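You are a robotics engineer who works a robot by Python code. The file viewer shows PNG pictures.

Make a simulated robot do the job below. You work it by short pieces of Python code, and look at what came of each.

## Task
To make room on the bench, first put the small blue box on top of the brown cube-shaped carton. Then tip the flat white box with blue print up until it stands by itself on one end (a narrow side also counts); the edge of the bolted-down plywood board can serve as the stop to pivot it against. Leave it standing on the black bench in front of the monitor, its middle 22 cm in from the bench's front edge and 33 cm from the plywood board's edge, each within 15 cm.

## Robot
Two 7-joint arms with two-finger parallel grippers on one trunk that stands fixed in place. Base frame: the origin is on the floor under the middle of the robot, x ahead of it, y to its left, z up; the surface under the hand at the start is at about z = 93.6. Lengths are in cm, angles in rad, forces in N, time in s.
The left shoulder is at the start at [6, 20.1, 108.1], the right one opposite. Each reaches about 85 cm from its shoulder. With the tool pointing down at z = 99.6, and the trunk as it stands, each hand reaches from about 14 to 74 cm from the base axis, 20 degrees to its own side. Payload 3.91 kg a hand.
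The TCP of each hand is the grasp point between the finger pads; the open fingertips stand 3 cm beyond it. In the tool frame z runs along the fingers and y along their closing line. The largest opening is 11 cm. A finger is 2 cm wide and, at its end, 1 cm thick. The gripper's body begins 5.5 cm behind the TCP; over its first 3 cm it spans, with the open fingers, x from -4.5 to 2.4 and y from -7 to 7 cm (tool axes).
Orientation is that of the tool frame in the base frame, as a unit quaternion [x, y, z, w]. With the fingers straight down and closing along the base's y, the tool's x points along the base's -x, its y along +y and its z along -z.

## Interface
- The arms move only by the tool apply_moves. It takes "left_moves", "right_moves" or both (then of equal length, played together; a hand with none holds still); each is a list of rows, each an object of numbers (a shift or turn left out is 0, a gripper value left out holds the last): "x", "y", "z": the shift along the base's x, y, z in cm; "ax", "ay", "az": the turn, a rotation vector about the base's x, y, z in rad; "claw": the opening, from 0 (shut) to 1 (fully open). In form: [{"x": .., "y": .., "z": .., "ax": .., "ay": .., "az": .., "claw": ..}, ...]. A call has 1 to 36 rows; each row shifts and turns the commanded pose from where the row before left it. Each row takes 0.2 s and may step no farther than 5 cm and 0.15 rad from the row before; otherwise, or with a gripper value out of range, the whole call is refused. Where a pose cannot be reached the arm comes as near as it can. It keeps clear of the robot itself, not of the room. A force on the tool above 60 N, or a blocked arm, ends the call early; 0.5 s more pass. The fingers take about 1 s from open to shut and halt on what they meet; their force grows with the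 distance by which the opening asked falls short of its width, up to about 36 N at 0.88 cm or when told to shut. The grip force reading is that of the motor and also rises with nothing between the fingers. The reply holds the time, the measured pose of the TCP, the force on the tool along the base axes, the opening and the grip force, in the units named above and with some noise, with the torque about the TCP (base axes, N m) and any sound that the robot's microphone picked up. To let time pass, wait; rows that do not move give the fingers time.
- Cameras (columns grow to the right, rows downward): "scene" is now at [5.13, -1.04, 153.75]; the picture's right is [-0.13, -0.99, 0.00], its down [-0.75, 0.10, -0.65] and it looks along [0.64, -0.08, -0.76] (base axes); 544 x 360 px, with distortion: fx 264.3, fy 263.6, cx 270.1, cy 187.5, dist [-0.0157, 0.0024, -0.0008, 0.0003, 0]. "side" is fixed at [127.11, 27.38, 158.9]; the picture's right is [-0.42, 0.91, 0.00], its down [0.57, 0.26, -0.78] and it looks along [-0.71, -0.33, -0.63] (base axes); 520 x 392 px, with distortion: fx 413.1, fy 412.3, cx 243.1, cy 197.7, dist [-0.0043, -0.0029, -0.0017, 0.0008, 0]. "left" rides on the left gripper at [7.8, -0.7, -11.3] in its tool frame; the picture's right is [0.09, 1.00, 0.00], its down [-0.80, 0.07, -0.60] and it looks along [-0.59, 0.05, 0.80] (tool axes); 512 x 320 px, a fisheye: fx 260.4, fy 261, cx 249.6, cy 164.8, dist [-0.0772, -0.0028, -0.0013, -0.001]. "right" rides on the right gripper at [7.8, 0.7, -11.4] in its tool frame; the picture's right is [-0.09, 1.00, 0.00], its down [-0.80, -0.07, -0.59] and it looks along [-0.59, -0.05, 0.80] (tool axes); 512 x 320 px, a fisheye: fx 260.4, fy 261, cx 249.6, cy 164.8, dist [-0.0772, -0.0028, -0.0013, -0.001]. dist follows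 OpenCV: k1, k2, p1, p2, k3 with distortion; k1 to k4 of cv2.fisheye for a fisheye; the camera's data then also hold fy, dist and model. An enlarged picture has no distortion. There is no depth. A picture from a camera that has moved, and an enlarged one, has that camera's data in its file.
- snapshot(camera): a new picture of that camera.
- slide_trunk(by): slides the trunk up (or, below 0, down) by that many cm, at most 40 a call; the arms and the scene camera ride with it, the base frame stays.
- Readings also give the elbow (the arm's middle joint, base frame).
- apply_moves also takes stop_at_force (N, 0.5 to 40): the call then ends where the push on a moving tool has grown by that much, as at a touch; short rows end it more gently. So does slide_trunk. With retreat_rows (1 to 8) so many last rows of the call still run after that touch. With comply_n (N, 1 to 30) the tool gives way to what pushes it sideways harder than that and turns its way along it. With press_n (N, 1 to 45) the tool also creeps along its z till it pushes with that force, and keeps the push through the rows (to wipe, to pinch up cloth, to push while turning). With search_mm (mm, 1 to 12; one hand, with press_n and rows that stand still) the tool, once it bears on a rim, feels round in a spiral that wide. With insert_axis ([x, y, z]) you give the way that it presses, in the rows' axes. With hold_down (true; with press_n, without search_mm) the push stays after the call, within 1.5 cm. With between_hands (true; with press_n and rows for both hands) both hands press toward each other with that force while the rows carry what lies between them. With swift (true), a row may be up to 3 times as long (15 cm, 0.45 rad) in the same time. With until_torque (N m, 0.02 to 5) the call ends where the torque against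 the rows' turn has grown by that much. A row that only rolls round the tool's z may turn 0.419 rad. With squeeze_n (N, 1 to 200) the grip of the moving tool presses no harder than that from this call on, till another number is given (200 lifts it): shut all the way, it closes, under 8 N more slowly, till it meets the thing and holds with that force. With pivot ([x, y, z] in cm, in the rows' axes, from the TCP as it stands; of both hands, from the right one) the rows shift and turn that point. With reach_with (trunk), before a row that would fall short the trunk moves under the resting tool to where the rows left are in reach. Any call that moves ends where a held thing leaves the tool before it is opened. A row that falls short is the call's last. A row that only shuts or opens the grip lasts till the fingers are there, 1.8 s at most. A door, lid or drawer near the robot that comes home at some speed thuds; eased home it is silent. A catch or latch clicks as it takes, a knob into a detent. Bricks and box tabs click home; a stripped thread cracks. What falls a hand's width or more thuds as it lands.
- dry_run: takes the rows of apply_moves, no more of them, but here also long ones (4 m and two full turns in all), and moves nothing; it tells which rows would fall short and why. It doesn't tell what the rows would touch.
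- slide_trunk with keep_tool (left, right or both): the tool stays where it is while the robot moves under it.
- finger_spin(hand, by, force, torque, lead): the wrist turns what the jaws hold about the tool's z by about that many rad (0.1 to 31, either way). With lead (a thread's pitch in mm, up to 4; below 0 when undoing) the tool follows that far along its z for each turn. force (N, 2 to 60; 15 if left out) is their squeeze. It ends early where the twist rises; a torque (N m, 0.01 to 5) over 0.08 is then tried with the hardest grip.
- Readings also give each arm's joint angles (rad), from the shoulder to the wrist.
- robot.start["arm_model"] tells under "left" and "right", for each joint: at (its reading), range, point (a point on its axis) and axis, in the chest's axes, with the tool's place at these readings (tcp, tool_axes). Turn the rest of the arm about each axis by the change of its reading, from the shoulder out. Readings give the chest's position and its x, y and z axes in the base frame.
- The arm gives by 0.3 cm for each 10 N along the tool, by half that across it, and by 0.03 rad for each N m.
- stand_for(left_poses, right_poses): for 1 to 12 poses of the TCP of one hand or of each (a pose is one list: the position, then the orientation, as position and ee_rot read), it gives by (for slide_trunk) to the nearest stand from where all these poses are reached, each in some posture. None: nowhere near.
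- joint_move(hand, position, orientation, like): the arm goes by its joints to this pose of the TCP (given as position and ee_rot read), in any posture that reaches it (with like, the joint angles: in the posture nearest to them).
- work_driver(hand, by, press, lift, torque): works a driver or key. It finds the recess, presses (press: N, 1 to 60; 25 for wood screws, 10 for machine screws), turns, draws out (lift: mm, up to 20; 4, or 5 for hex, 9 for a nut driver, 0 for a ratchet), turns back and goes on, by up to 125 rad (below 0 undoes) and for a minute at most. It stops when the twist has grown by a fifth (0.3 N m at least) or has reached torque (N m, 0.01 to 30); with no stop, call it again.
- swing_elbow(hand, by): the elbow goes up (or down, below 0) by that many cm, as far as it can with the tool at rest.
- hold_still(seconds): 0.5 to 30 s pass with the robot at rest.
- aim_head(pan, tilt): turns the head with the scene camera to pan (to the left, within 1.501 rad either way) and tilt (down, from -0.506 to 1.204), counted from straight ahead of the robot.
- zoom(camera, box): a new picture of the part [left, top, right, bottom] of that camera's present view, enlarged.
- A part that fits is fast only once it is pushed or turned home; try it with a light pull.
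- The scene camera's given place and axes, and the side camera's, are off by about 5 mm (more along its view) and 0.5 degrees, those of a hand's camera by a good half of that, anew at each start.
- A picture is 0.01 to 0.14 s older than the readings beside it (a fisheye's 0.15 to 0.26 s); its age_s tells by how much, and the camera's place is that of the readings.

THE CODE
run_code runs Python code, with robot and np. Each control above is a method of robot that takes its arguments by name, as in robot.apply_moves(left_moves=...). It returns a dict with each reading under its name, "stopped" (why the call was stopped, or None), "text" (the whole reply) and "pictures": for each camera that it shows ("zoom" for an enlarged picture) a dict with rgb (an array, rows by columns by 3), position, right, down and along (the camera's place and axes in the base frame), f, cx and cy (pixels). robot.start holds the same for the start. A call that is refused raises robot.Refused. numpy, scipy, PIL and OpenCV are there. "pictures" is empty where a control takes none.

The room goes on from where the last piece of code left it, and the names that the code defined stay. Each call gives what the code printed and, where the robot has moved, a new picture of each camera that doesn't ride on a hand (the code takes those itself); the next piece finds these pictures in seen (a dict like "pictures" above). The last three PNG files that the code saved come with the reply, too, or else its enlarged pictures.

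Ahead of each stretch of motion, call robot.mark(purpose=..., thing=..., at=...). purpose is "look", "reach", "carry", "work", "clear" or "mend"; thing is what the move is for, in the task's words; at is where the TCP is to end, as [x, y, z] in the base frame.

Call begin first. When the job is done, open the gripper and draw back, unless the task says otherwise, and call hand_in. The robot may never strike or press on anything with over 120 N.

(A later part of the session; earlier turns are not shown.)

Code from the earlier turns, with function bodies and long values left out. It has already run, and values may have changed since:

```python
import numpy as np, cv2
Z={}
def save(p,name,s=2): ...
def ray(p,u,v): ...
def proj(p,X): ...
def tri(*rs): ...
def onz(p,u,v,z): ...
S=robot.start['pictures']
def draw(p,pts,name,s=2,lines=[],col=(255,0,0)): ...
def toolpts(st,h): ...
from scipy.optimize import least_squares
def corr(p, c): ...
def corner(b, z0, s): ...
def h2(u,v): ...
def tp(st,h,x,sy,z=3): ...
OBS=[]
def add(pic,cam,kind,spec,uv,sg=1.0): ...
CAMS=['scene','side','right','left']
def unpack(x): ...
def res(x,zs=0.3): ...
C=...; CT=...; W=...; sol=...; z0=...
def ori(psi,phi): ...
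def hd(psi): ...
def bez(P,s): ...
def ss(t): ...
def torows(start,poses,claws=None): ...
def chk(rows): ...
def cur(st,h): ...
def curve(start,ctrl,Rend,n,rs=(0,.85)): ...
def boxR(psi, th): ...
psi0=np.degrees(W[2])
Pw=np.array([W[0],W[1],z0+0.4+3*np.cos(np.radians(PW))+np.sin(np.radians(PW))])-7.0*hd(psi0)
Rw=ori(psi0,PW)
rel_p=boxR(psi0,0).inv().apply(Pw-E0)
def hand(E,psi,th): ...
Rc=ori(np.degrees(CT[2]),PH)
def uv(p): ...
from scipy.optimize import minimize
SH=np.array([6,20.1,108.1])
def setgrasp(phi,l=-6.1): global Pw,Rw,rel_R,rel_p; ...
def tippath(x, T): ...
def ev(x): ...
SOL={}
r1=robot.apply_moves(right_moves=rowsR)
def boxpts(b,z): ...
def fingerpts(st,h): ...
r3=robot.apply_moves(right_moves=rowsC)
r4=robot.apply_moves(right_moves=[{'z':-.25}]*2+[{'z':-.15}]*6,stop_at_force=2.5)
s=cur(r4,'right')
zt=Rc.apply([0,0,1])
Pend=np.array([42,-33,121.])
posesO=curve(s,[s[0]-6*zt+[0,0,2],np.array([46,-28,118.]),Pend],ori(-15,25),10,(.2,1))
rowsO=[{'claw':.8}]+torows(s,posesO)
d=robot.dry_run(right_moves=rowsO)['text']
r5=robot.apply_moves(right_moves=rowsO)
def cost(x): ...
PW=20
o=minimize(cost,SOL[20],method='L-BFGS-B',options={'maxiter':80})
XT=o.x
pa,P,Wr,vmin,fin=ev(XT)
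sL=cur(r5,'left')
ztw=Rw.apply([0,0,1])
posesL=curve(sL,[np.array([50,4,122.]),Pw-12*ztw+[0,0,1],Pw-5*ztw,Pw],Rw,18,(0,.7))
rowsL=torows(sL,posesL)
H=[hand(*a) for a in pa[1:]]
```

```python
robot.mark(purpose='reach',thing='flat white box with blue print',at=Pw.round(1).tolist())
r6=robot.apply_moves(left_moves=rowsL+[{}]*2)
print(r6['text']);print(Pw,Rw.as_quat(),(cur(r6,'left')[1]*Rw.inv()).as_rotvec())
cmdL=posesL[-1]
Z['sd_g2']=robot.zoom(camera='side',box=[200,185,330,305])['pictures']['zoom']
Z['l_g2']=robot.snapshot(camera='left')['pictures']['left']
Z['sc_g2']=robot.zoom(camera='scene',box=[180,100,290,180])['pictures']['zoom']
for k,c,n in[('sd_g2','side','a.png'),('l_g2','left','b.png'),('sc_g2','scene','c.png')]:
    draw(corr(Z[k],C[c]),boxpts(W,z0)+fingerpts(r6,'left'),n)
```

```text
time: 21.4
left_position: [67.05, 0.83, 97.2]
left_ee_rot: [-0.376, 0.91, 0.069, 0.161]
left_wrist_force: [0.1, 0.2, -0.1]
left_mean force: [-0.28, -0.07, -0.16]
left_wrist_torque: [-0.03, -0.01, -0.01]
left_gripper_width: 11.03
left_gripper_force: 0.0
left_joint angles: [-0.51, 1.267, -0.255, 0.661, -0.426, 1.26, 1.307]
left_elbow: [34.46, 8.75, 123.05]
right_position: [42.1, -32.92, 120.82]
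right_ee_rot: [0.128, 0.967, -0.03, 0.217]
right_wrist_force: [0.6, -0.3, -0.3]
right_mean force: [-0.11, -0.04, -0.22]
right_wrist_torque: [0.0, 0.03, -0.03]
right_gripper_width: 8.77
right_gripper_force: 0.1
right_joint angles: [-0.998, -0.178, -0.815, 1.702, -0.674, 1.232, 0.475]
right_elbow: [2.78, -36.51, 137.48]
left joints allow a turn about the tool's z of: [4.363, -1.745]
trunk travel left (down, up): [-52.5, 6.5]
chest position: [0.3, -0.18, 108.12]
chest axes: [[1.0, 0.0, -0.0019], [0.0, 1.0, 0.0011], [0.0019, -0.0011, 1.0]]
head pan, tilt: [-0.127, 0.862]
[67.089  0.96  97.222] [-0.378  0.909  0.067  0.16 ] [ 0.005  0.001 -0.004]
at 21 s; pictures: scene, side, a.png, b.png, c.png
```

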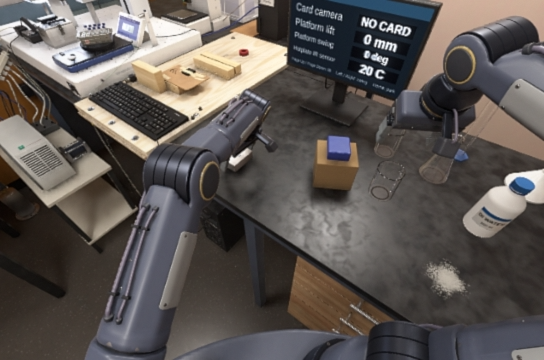

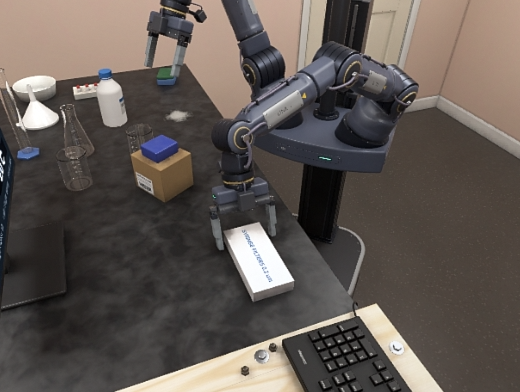

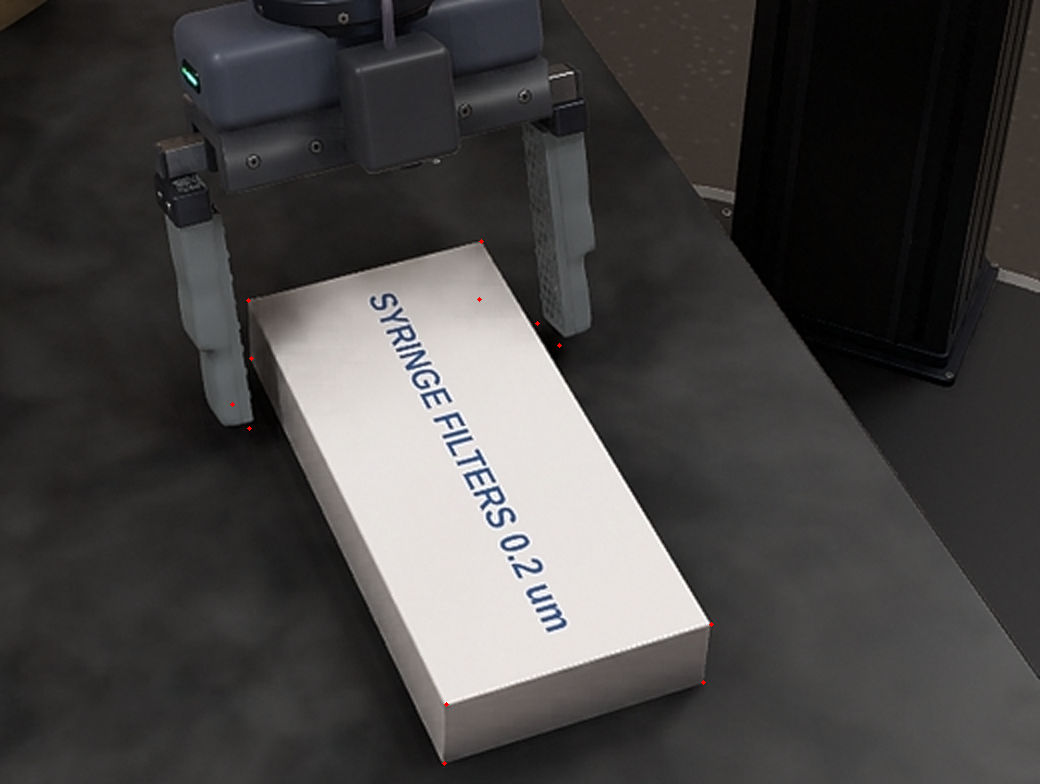

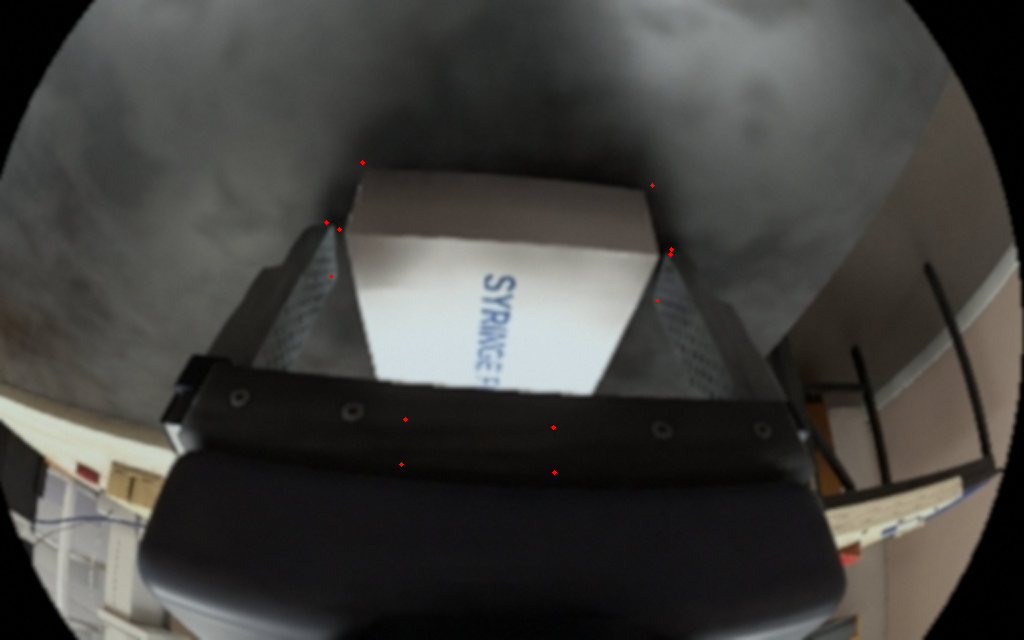

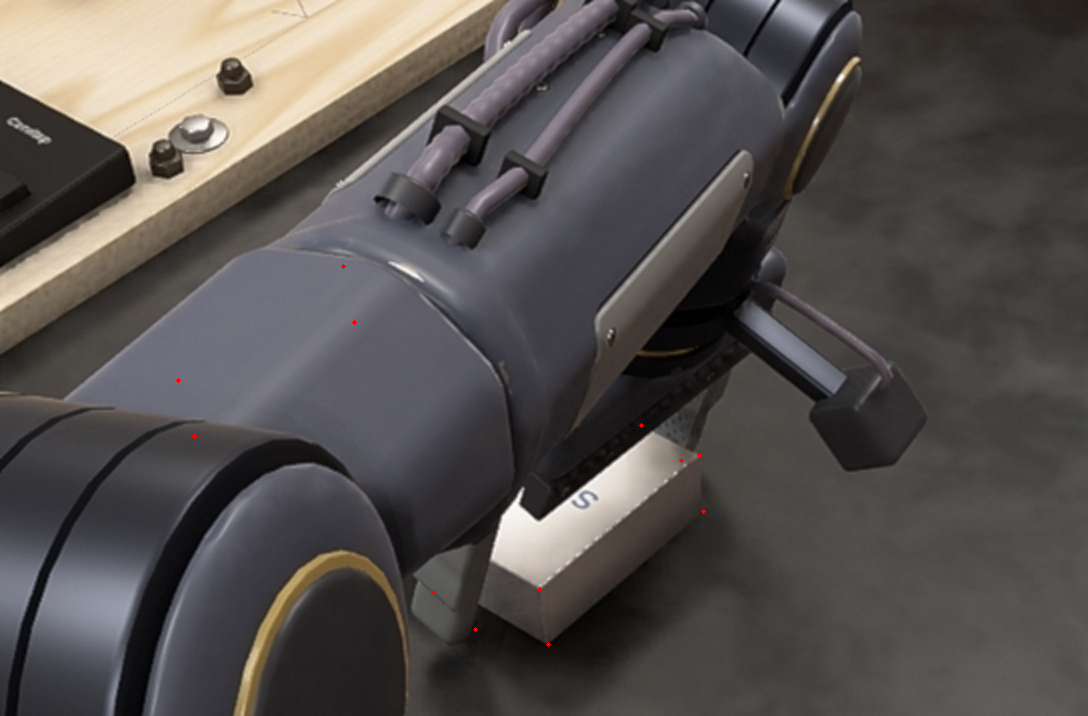

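```python
r7=robot.apply_moves(left_moves=[{'claw':0}],squeeze_n=22)
print({k:r7[k] for k in('stopped','left_position','left_ee_rot','left_gripper_width','left_gripper_force','left_wrist_force','left_wrist_torque')})
Z['sd_g3']=robot.zoom(camera='side',box=[200,195,320,305])['pictures']['zoom']
Z['l_g3']=robot.zoom(camera='left',box=[150,60,360,200])['pictures']['zoom']
for k,c,n in[('sd_g3','side','a.png'),('l_g3','left','b.png')]:
    draw(corr(Z[k],C[c]),boxpts(W,z0)+fingerpts(r7,'left'),n)
```

```text
{'stopped': None, 'left_position': [67.11, 0.83, 97.13], 'left_ee_rot': [-0.377, 0.91, 0.068, 0.16], 'left_gripper_width': 8.44, 'left_gripper_force': 21.0, 'left_wrist_force': [0.5, 0.4, 0.2], 'left_wrist_torque': [0.0, -0.01, 0.02]}
at 23 s; pictures: scene, side, a.png, b.png
```

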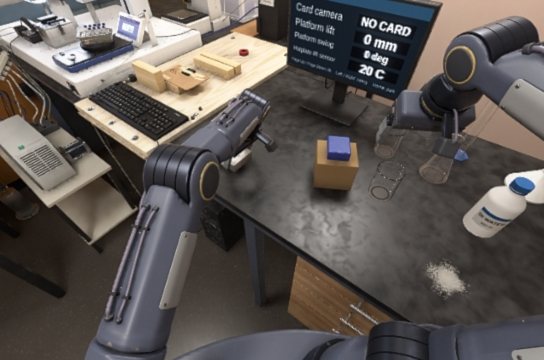

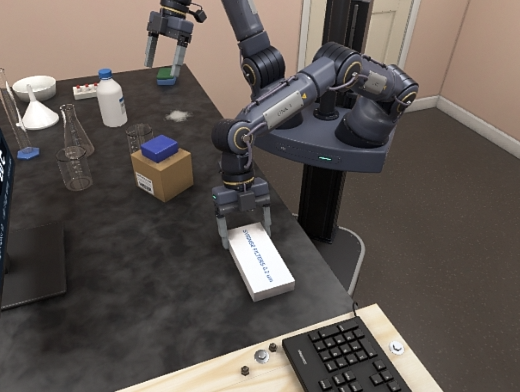

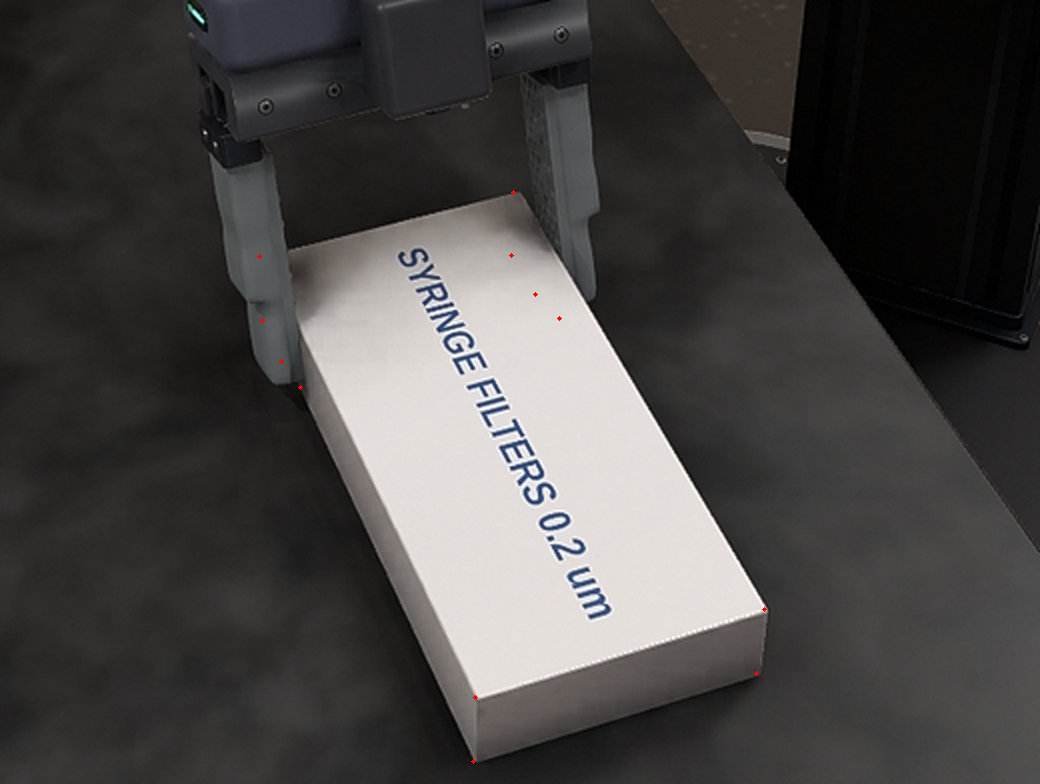

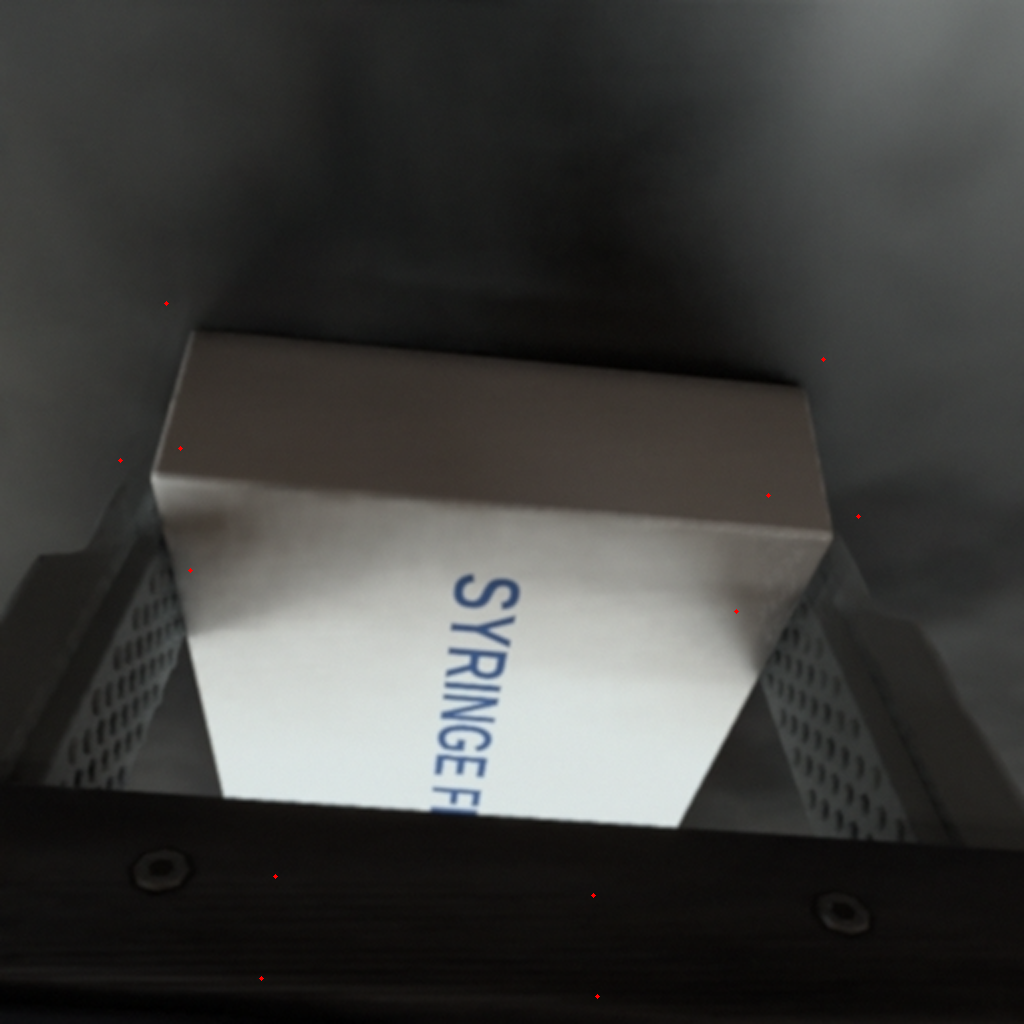

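```python
O2=[o for o in OBS if o[2]!='p']
def add2(pic,cam,kind,spec,u,sg=1.0): O2.append((pic,cam,kind,spec,h2(*u),sg))
def screws(pic,cam,st,h,sx,L,sg=1.5):
    for (sy,k),u in zip([(-1,1),(-1,0),(1,0),(1,1)],L):
        if u: add2(pic,cam,'s',(st,h,sx,sy,k),u,sg)
def tips(pic,cam,st,h,L,sg=2):
    for (sx,sy),u in L: add2(pic,cam,'t',(st,h,sx,sy),u,sg)
st=robot.start
screws(Z['sd_rg'],'side',st,'right',-1,[(255,256),None,(529,296),(611,308)])
screws(Z['sd_g1'],'side',r1,'right',-1,[(288,178),(353,162),(509,122),(572,106)])
screws(Z['sd_c1'],'side',r3,'right',-1,[(426,13),None,(570,76),(614,96)])
screws(Z['sd_g2'],'side',r6,'left',-1,[(253,161),(316,147),(464,110),(525,96)])
screws(Z['sd_g3'],'side',r7,'left',-1,[(266,106),(334,90),(496,50),(561,35)])
screws(Z['sc_rg'],'scene',st,'right',1,[None,(674,356),(458,371),(368,378)])
screws(Z['sc_lg'],'scene',st,'left',1,[(732,335),(634,341),(394,359),(294,367)])
screws(S['right'],'right',st,'right',1,[(220,431),(325,432),(665,412),(785,397)],1.5)
screws(S['left'],'left',st,'left',1,[(239,398),(352,411),(661,429),(763,430)],1.5)
tips(Z['sd_rg'],'side',st,'right',[((-1,-1),(277,628)),((1,-1),(315,602)),((-1,1),(682,700))])
tips(Z['sc_rg'],'scene',st,'right',[((1,1),(257,661)),((-1,-1),(631,581)),((1,-1),(660,624))])
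tips(Z['sc_lg'],'scene',st,'left',[((-1,1),(449,596)),((1,1),(436,646)),((1,-1),(853,607))])
tips(Z['r_c'],'right',st,'right',[((1,-1),(55,262)),((-1,-1),(127,472))],5)
tips(Z['sd_g1'],'side',r1,'right',[((-1,-1),(345,475)),((-1,1),(611,398))])
tips(Z['sd_g2'],'side',r6,'left',[((-1,-1),(253,422)),((-1,1),(563,337))])
tips(Z['r_g1'],'right',r1,'right',[((1,-1),(361,241)),((-1,-1),(373,293)),((1,1),(645,218)),((-1,1),(640,272))],1.5)
tips(Z['l_g2'],'left',r6,'left',[((1,-1),(332,226)),((-1,-1),(337,274)),((1,1),(668,253)),((-1,1),(653,299))],1.5)
for s_,u in [((-1,-1,0),(192,330)),((-1,1,0),(805,385)),((-1,-1,1),(150,475)),((-1,1,1),(834,536))]: add2(Z['l_g3'],'left','w',s_,u,4)
add2(Z['r_g1'],'right','w',(-1,-1,1),(263,24),2)
for s_,u in [((-1,-1,1),(293,119)),((-1,1,1),(696,84))]: add2(Z['r_c1'],'right','c',s_,u,2)
for s_,u in [((-1,-1,1),(110,266)),((-1,1,1),(186,288)),((1,1,1),(187,361)),((-1,1,0),(223,244))]: add2(S['left'],'left','c',s_,u,1.5)
def res2(x):
    C,z0,w,b,c=unpack(x);sx,y0,y1,sz,tx,ty,tz=x[43:];R=[]
    for pic,cam,kind,spec,u,sg in O2:
        if kind=='s': 
            st,h,a,b_,k=spec;p,Q=cur(st,h);X=p+Q.apply([a*sx,b_*(y0,y1)[k],sz])
        elif kind=='t':
            st,h,a,b_=spec;p,Q=cur(st,h);X=p+Q.apply([a*tx,b_*(st[h+'_gripper_width']/2+ty),tz])
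        else: X=corner({'w':w,'b':b,'c':c}[kind],z0+(w[5] if kind=='b' else 0),spec)
        R+=list((proj(corr(pic,C[cam]),X)[0]-u)/sg)
    for k in CAMS:
        f=1 if k in('scene','side') else .6
        R+=list(C[k][:3]/(f*np.array([.4,.4,.7])))+list(C[k][3:]/(f*.007))
    R+=[(z0-93.6)/.3,(tx-1)/.1,ty/.15,(tz-3)/.2]
    return np.array(R)
sol2=least_squares(res2,np.r_[sol.x,2.2,3,4.6,-7,1,0,3],loss='soft_l1')
C2,z2,W2,B2,CT2=unpack(sol2.x);sd=np.sqrt(np.diag(np.linalg.inv(sol2.jac.T@sol2.jac)))
print(sol2.cost,C2,'\n',z2,W2,B2,CT2,sol2.x[43:],'\n',sd[24:]);print(sol2.fun.round(1))
```

```text
51.081765154740026 {'scene': array([-0.141,  0.727,  0.605, -0.002,  0.001,  0.004]), 'side': array([ 0.156, -0.082, -0.013, -0.004,  0.006,  0.001]), 'right': array([ 0.104,  0.119, -0.113, -0.002, -0.007,  0.001]), 'left': array([-0.005,  0.048, -0.727,  0.001, -0.001, -0.003])} 
 93.61543721065888 [72.101  5.79   0.785 17.993  8.479  2.725] [72.106  5.757  0.793  6.711  5.807  2.894] [ 56.942 -26.485  -0.263   9.916  10.923   9.671] [ 2.342  2.506  4.58  -6.485  0.954  0.074  3.015] 
 [0.115 0.062 0.049 0.002 0.047 0.04  0.042 0.076 0.056 0.009 0.084 0.072 0.063 0.06  0.046 0.003 0.042 0.036 0.043 0.053 0.023 0.028 0.102 0.035
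 0.032 0.103]
[-0.1 -0.1 -0.1 -0.2 -1.5 -0.1 -0.   0.5  0.1 -0.6  1.4 -1.2  0.3  0.5  0.   0.5 -0.1  0.3  0.9 -0.8  0.3 -0.9  0.8 -1.3 -0.4 -0.9 -0.8  0.9  0.1
 -0.6  0.5 -0.   0.1  1.2  0.5  0.5 -0.9  0.2  0.4  0.4  0.3 -0.4 -0.2 -0.3  0.2  0.9 -0.3  0.5  0.1  0.6 -0.4 -0.6 -0.2  0.4  0.2 -0.4 -0.6 -0.4
  0.2  1.1  0.3  1.3  0.2  0.5  0.  -0.1 -0.1 -0.4 -0.4  0.5 -0.1 -0.1  0.3 -0.3  0.4  0.9 -0.3  0.5  0.6 -0.3  0.6 -0.5 -0.6 -0.2 -1.   0.3  1.2
 -0.6  0.4 -0.6  0.4 -0.6  1.  -1.   1.1 -1.2  0.5 -0.8  0.2 -0.6 -1.2  1.7 -1.   1.5 -0.8  1.2 -0.5  0.4 -0.7 -0.  -1.   0.5 -1.5  0.3 -1.2  0.9
 -1.2  0.7 -1.7  1.1 -1.7  0.8  0.2 -0.7 -0.1 -0.1 -0.4 -0.  -0.5 -0.3 -0.1  0.1  0.4 -0.1  0.2 -0.2 -1.2 -0.4 -0.7 -0.3  0.  -0.1  0.7 -0.4  0.5
 -0.1  0.9  0.3  0.8  0.4  0.3  0.   0.6 -0.2  0.4 -0.1 -0.2 -0.1 -0.3  0.5  0.2  0.1 -0.5  0.6  0.5  0.9  0.2  0.2  0.6  0.5 -0.3 -0.9 -0.6 -0.9
  0.8 -0.6  0.6 -0.4 -0.7 -0.  -0.3  0.2  1.8  1.6  1.9  0.9  0.9  2.   1.7  1.3 -0.  -0.1 -0.4  0.5 -0.6 -0.1  0.1  0.2 -2.1 -0.5 -1.  -0.5 -2.1
 -0.1 -1.1 -0.7  1.2  1.4 -1.   0.7  0.2  0.6  0.8 -0.8  0.   0.5  0.7 -0.   0.5  0.  -0.4  1.8  0.9 -0.3  0.2  0.6  0.4 -0.2 -0.  -0.5  0.9  0.2
  0.4  0.5 -0.3 -0.4 -1.6  0.3 -0.   0.2 -1.7  0.3 -0.1 -0.8  0.1 -0.5  0.5  0.1]
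at 23 s; pictures: none, as the robot has not moved
```

```python
C,z0,W,CT=C2,z2,W2,CT2
psi0=np.degrees(W[2]);E0=np.array([W[0],W[1],z0])+W[3]/2*hd(psi0)
g=(np.mean([r6['left_position'],r7['left_position']],0),cur(r7,'left')[1])
rel_p=boxR(psi0,0).inv().apply(g[0]-E0);rel_R=boxR(psi0,0).inv()*g[1]
print(E0,rel_p)
o=minimize(cost,XT,method='L-BFGS-B',options={'maxiter':60});XT=o.x
pa,P,Wr,vmin,fin=ev(XT);print(XT.round(1),fin,vmin.min(),np.linalg.norm(Wr-SH,axis=1).max())
tA=0.47;n=16
tt=[tA*(np.sin(np.pi/2*i/n)) for i in range(1,n+1)]
paA=tippath(XT,tt);HA=[hand(*a) for a in paA];rowsA=torows(g,HA)
print(chk(rowsA),[round(a[2]) for a in paA],paA[-1],HA[-1][0])
d=robot.dry_run(left_moves=rowsA)['text'];print(d);assert 'every row' in d
robot.mark(purpose='work',thing='flat white box with blue print: tip it up on its far edge',at=hand(*pa[-1])[0].round(1).tolist())
r8=robot.apply_moves(left_moves=rowsA+[{}]*2)
print(r8['text']);print((cur(r8,'left')[1]*HA[-1][1].inv()).as_rotvec())
def heldpts(st):
    p,Q=cur(st,'left');Rb_=Q*rel_R.inv();E=p-Rb_.apply(rel_p)
    return np.array([E+Rb_.apply([i,j*W[4]/2,k]) for i in(0,-W[3]) for j in(1,-1) for k in(0,W[5])])
print(heldpts(r8))
Z['sd_t1']=robot.zoom(camera='side',box=[170,145,290,265])['pictures']['zoom']
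Z['l_t1']=robot.zoom(camera='left',box=[150,60,360,200])['pictures']['zoom']
Z['sc_t1']=robot.zoom(camera='scene',box=[215,95,325,205])['pictures']['zoom']
for k,c,n_ in[('sd_t1','side','a.png'),('l_t1','left','b.png'),('sc_t1','scene','c.png')]:
    draw(corr(Z[k],C[c]),heldpts(r8),n_)
```

```text
[78.461 12.152 93.615] [-16.054   0.043   3.55 ]
[ 68.    3.1  50.2   0.4  65.2 -11.   46.5  67.8  87.9  53.8  81.6] [34.088 20.253] 7.485084841270749 62.694840334214575
(16, np.float64(2.41), np.float64(0.109)) [1, 4, 8, 13, 19, 24, 30, 35, 40, 44, 47, 50, 52, 54, 55, 55] (array([61.295, -4.007, 93.615]), 72.87238463218074, 55.176933402780136) [ 59.412  -9.97  108.821]
every row is in reach
time: 27.0
left_position: [59.48, -9.82, 108.97]
left_ee_rot: [-0.567, 0.767, -0.177, -0.243]
left_wrist_force: [0.3, 0.0, -0.7]
left_mean force: [-0.01, -0.06, -0.98]
left_wrist_torque: [-0.03, 0.02, -0.01]
left_gripper_width: 8.44
left_gripper_force: 21.3
left_joint angles: [-0.365, 1.124, 0.105, 0.588, 0.192, 1.496, 1.696]
left_elbow: [34.62, 14.93, 125.4]
right_position: [42.12, -32.92, 120.81]
right_ee_rot: [0.128, 0.967, -0.03, 0.217]
right_wrist_force: [0.3, 0.2, 0.3]
right_mean force: [0.12, -0.04, -0.11]
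right_wrist_torque: [0.0, 0.01, 0.03]
right_gripper_width: 8.77
right_gripper_force: 0.1
right_joint angles: [-0.998, -0.178, -0.815, 1.702, -0.674, 1.232, 0.475]
right_elbow: [2.78, -36.51, 137.48]
left joints allow a turn about the tool's z of: [4.887, -1.396]
trunk travel left (down, up): [-52.5, 6.5]
chest position: [0.32, -0.17, 108.12]
chest axes: [[1.0, 0.0, -0.002], [0.0, 1.0, 0.001], [0.002, -0.001, 1.0]]
head pan, tilt: [-0.127, 0.862]
[0.003 0.001 0.002]
[[ 57.283  -2.561  93.79 ]
 [ 57.938  -0.427  95.353]
 [ 65.391  -5.04   93.775]
 [ 66.047  -2.906  95.338]
 [ 54.291 -12.437 108.53 ]
 [ 54.947 -10.303 110.093]
 [ 62.4   -14.916 108.515]
 [ 63.055 -12.782 110.078]]
at 27 s; pictures: scene, side, a.png, b.png, c.png
```

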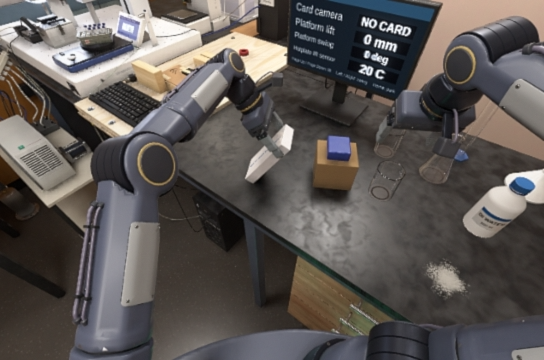

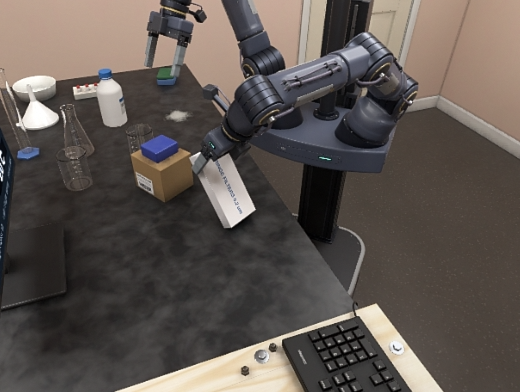

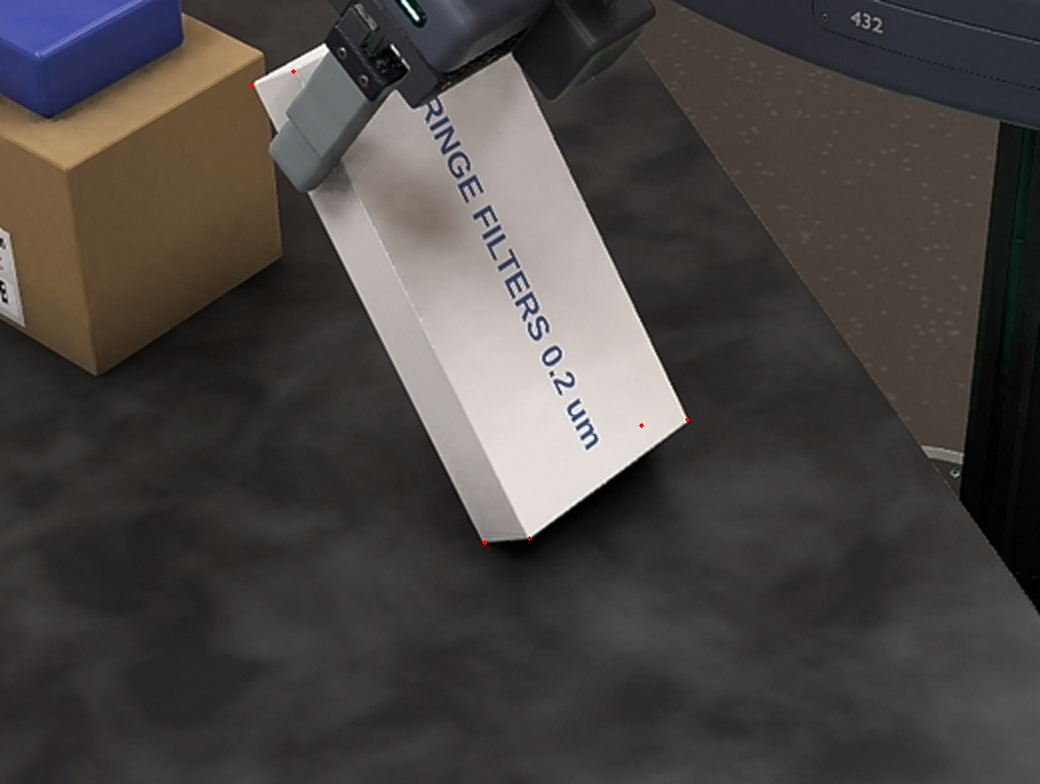

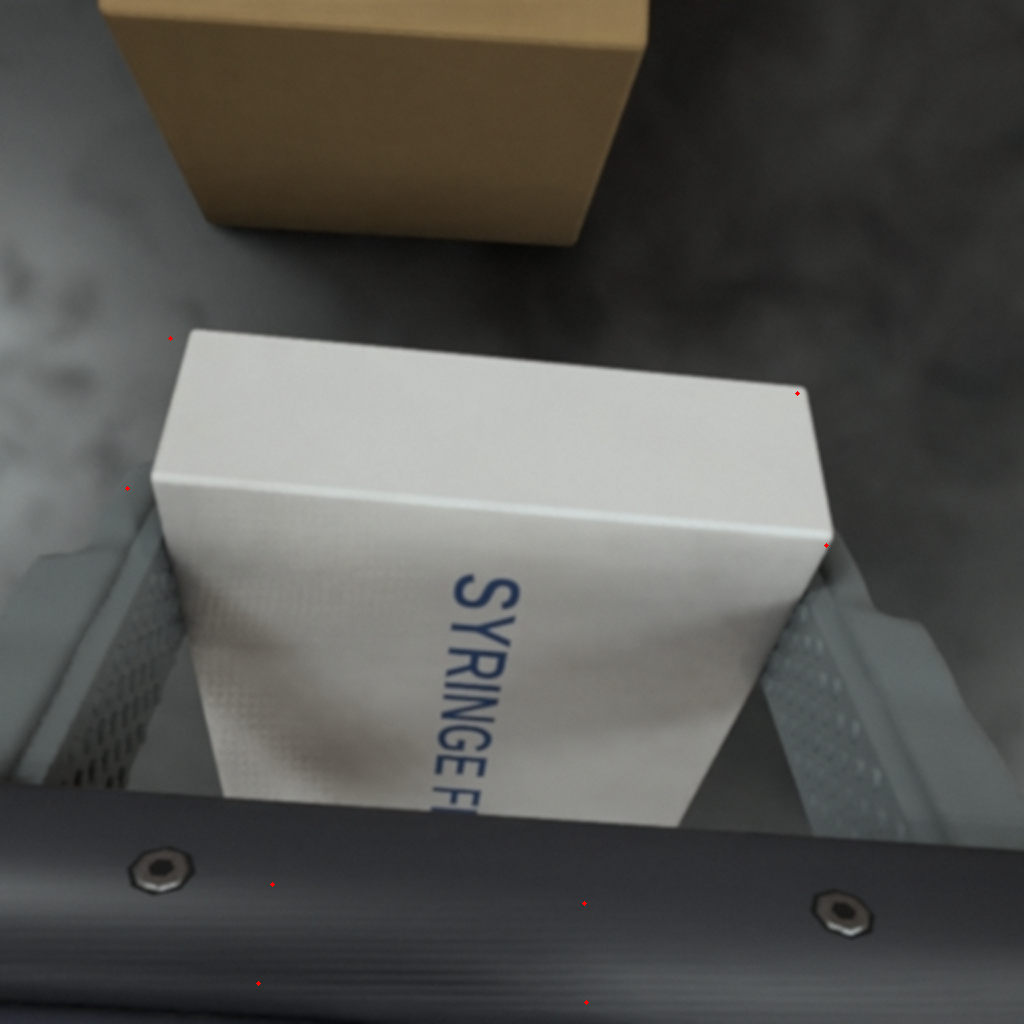

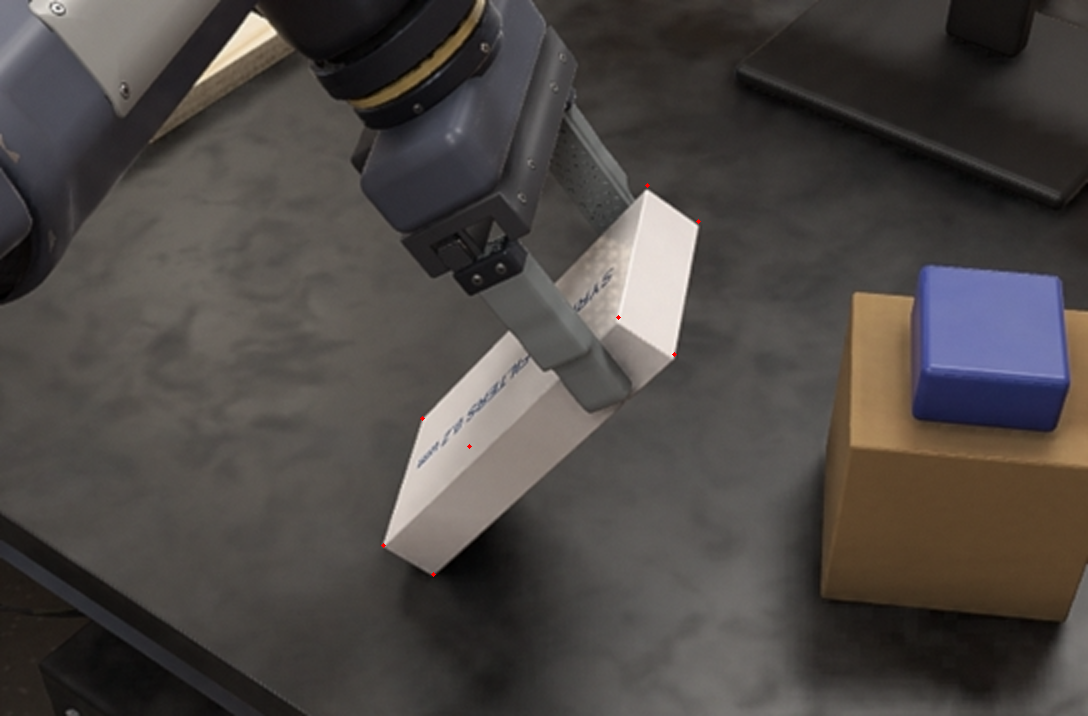

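```python
sB=cur(r8,'left');n=18
tt=[tA+(1-tA)*(1-np.cos(np.pi/2*i/n))**.85 for i in range(1,n+1)]
paB=tippath(XT,tt);HB=[hand(*a) for a in paB];rowsB=torows(sB,HB)
print(chk(rowsB),[round(a[2]) for a in paB],paB[-1],HB[-1][0])
d=robot.dry_run(left_moves=rowsB)['text'];print(d);assert 'every row' in d
r9=robot.apply_moves(left_moves=rowsB+[{}]*3)
print(r9['text']);print((cur(r9,'left')[1]*HB[-1][1].inv()).as_rotvec())
print(heldpts(r9))
Z['sd_t2']=robot.zoom(camera='side',box=[150,145,270,265])['pictures']['zoom']
Z['l_t2']=robot.zoom(camera='left',box=[150,60,360,200])['pictures']['zoom']
Z['sc_t2']=robot.zoom(camera='scene',box=[225,85,335,195])['pictures']['zoom']
for k,c,n_ in[('sd_t2','side','a.png'),('l_t2','left','b.png'),('sc_t2','scene','c.png')]:
    draw(corr(Z[k],C[c]),heldpts(r9),n_)
```

```text
(18, np.float64(0.93), np.float64(0.064)) [56, 57, 59, 62, 64, 67, 70, 73, 76, 79, 82, 84, 86, 87, 89, 89, 90, 90] (array([ 65.198, -10.954,  93.615]), 87.89564109544112, 90.0) [ 65.285  -7.405 109.669]
every row is in reach
time: 31.2
left_position: [65.02, -7.41, 109.61]
left_ee_rot: [-0.569, 0.59, -0.399, -0.412]
left_wrist_force: [-0.2, -0.2, -0.3]
left_mean force: [0.33, 0.46, -0.64]
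left_wrist_torque: [0.02, 0.02, -0.01]
left_gripper_width: 8.44
left_gripper_force: 21.3
left_joint angles: [-0.054, 1.155, 0.374, 0.726, 0.56, 1.199, 1.541]
left_elbow: [37.15, 23.29, 121.31]
right_position: [42.12, -32.88, 120.82]
right_ee_rot: [0.128, 0.967, -0.03, 0.217]
right_wrist_force: [-1.0, -0.1, 0.3]
right_mean force: [0.32, -0.02, -0.31]
right_wrist_torque: [0.0, -0.02, 0.0]
right_gripper_width: 8.77
right_gripper_force: 0.0
right_joint angles: [-0.998, -0.18, -0.815, 1.702, -0.674, 1.232, 0.475]
right_elbow: [2.7, -36.08, 137.68]
left joints allow a turn about the tool's z of: [4.887, -1.571]
trunk travel left (down, up): [-52.5, 6.5]
chest position: [0.33, -0.14, 108.12]
chest axes: [[1.0, 0.0, -0.0021], [0.0, 1.0, 0.0006], [0.0021, -0.0006, 1.0]]
head pan, tilt: [-0.127, 0.862]
[ 0.    -0.003  0.005]
[[ 60.754 -10.82   93.544]
 [ 60.841  -8.097  93.545]
 [ 69.229 -11.09   93.566]
 [ 69.315  -8.366  93.567]
 [ 60.708 -10.825 111.537]
 [ 60.795  -8.101 111.538]
 [ 69.183 -11.094 111.558]
 [ 69.27   -8.37  111.559]]
at 31 s; pictures: scene, side, a.png, b.png, c.png
```

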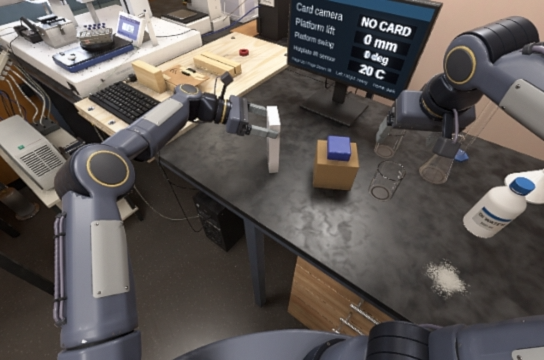

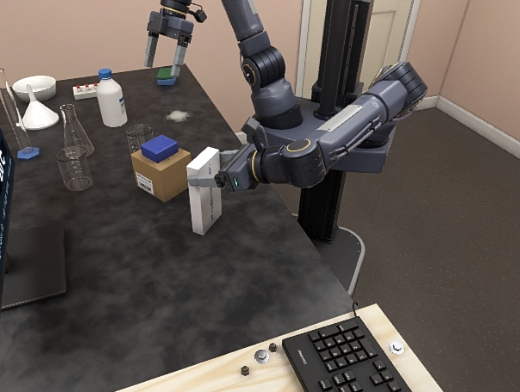

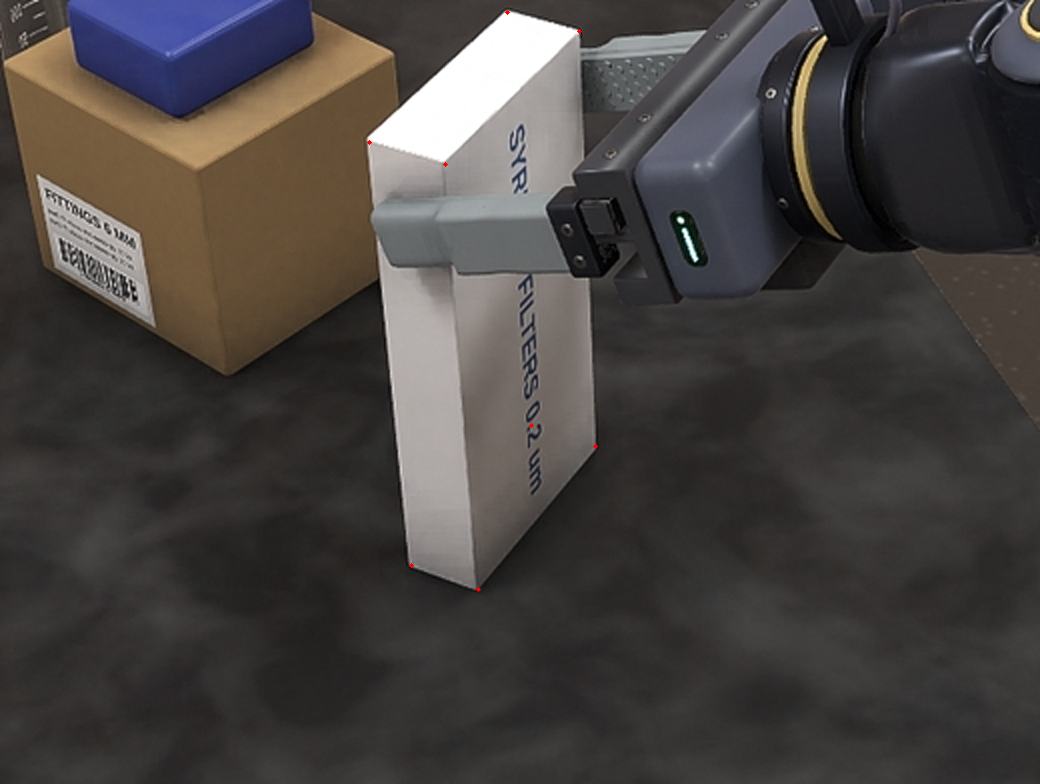

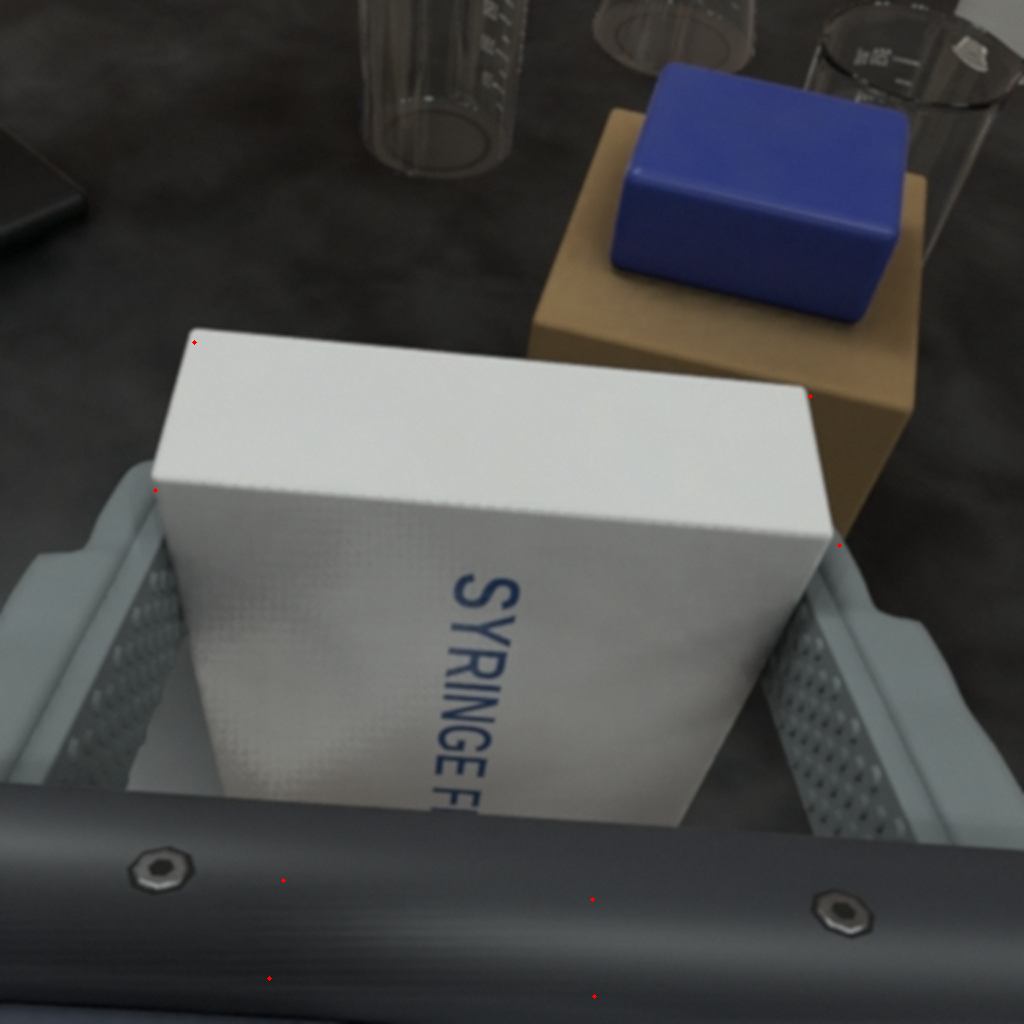

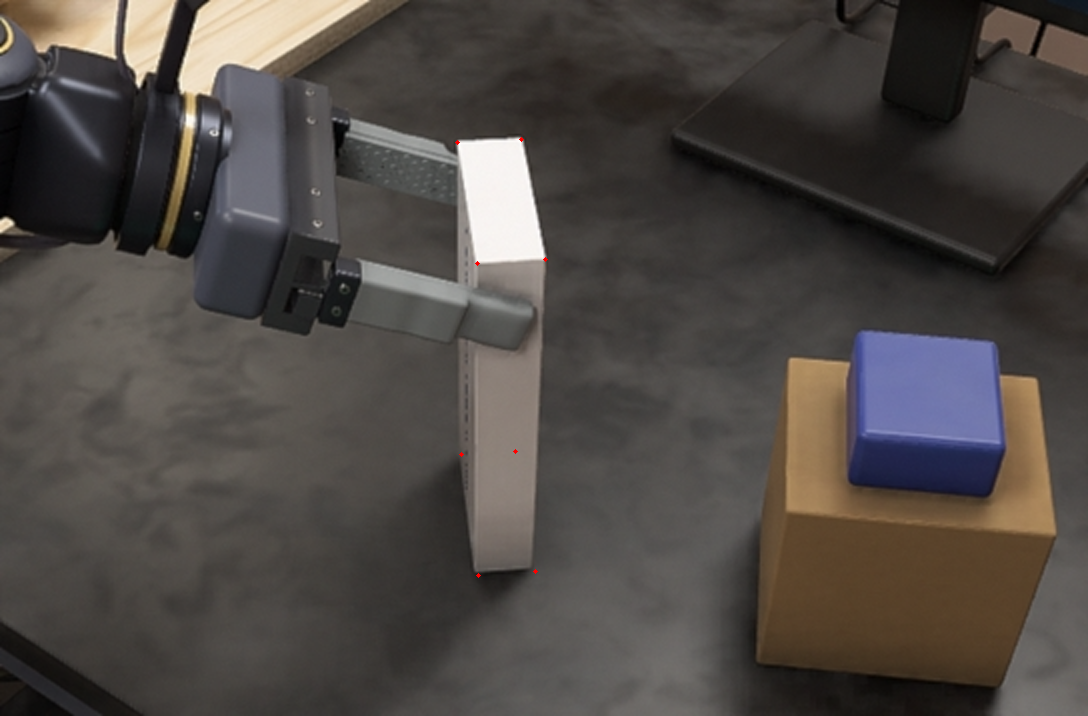

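```python
r10=robot.apply_moves(left_moves=[{'z':-.07}]*7,stop_at_force=2.0)
print({k:r10[k] for k in('stopped','left_position','left_ee_rot','left_gripper_width','left_wrist_force','left_wrist_torque')})
print(heldpts(r10))
Z['sd_t3']=robot.zoom(camera='side',box=[165,140,255,245])['pictures']['zoom']
draw(corr(Z['sd_t3'],C['side']),heldpts(r10),'a.png')
```

```text
{'stopped': "stopped in row 3 (left hand): the force on the tool changed by as much as was asked; the commanded pose now lies on the row's line, as far along as the tool got", 'left_position': [65.07, -7.4, 109.59], 'left_ee_rot': [-0.569, 0.59, -0.398, -0.413], 'left_gripper_width': 8.44, 'left_wrist_force': [-0.7, 0.2, 0.3], 'left_wrist_torque': [-0.02, 0.04, 0.01]}
[[ 60.761 -10.803  93.534]
 [ 60.852  -8.079  93.535]
 [ 69.236 -11.086  93.536]
 [ 69.327  -8.362  93.537]
 [ 60.757 -10.808 111.527]
 [ 60.848  -8.084 111.528]
 [ 69.232 -11.091 111.529]
 [ 69.322  -8.367 111.53 ]]
at 32 s; pictures: scene, side, a.png
```

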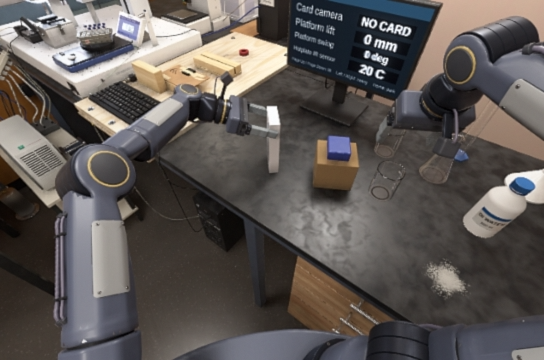

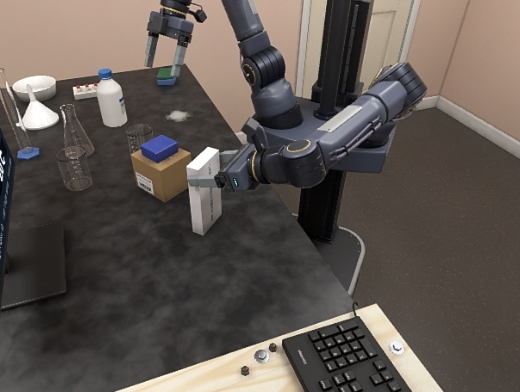

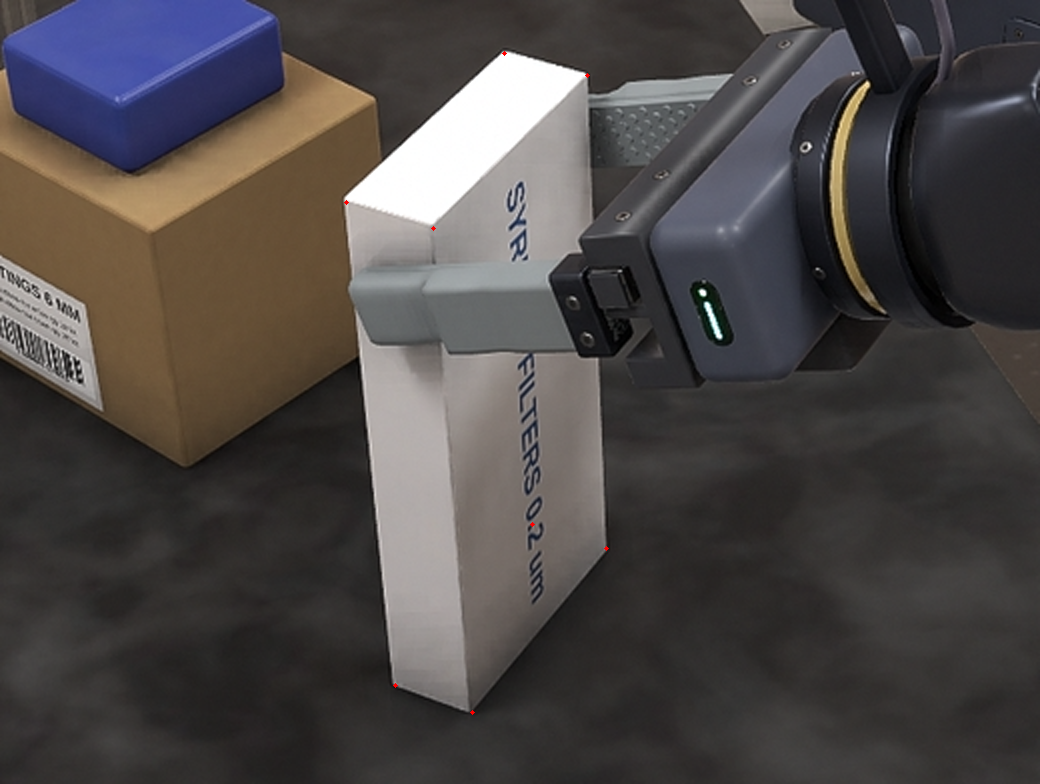

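```python
s=cur(r10,'left');zt=s[1].apply([0,0,1])
Pend=np.array([57,6,118.])
posesO=curve(s,[s[0]-6*zt,s[0]-12*zt,Pend],s[1],11)
rowsO=torows(s,posesO);print(chk(rowsO),np.array([p for p,_ in posesO]).round(1).tolist())
d=robot.dry_run(left_moves=rowsO)['text'];print(d);assert 'every row' in d
robot.mark(purpose='clear',thing='flat white box with blue print',at=Pend.tolist())
r11=robot.apply_moves(left_moves=[{'claw':1}])
print(r11['left_gripper_width'],r11['stopped'])
assert r11['left_gripper_width']>10.5
r12=robot.apply_moves(left_moves=rowsO)
print(r12['text'])
Z['sd_e']=robot.zoom(camera='side',box=[120,125,255,245])['pictures']['zoom']
Z['sc_e']=robot.zoom(camera='scene',box=[240,90,410,205])['pictures']['zoom']
pts=np.r_[heldpts(r10),boxpts(CT,z0)]
draw(corr(Z['sd_e'],C['side']),pts,'a.png');draw(corr(Z['sc_e'],C['scene']),pts,'b.png')
print('middle (from board, from front edge):',uv(heldpts(r10).mean(0)))
```

```text
(11, np.float64(2.43), np.float64(0.0)) [[65.1, -7.0, 109.7], [65.1, -5.9, 110.1], [65.1, -4.3, 110.7], [65.0, -2.4, 111.5], [64.6, -0.4, 112.4], [63.8, 1.6, 113.5], [62.5, 3.2, 114.7], [60.8, 4.5, 115.9], [59.0, 5.4, 116.9], [57.6, 5.8, 117.7], [57.0, 6.0, 118.0]]
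every row is in reach
10.99 None
time: 36.2
left_position: [57.07, 5.98, 118.08]
left_ee_rot: [-0.569, 0.59, -0.396, -0.413]
left_wrist_force: [-0.1, -0.3, -0.1]
left_wrist_torque: [-0.04, 0.01, -0.01]
left_gripper_width: 10.99
left_gripper_force: 0.0
left_joint angles: [0.199, 0.721, 0.41, 1.145, 0.627, 1.309, 1.485]
left_elbow: [28.03, 32.77, 130.45]
right_position: [42.11, -33.0, 120.81]
right_ee_rot: [0.128, 0.967, -0.03, 0.217]
right_wrist_force: [0.1, 0.8, 0.2]
right_wrist_torque: [-0.01, -0.04, 0.0]
right_gripper_width: 8.77
right_gripper_force: 0.0
right_joint angles: [-0.998, -0.176, -0.817, 1.7, -0.672, 1.23, 0.475]
right_elbow: [3.24, -36.67, 137.61]
left joints allow a turn about the tool's z of: [5.236, -1.571]
trunk travel left (down, up): [-52.5, 6.5]
chest position: [0.35, -0.01, 108.12]
chest axes: [[1.0, 0.0, -0.0018], [0.0, 1.0, 0.0002], [0.0018, -0.0002, 1.0]]
head pan, tilt: [-0.127, 0.862]
middle (from board, from front edge): [34.228 20.102]
at 36 s; pictures: scene, side, a.png, b.png
```

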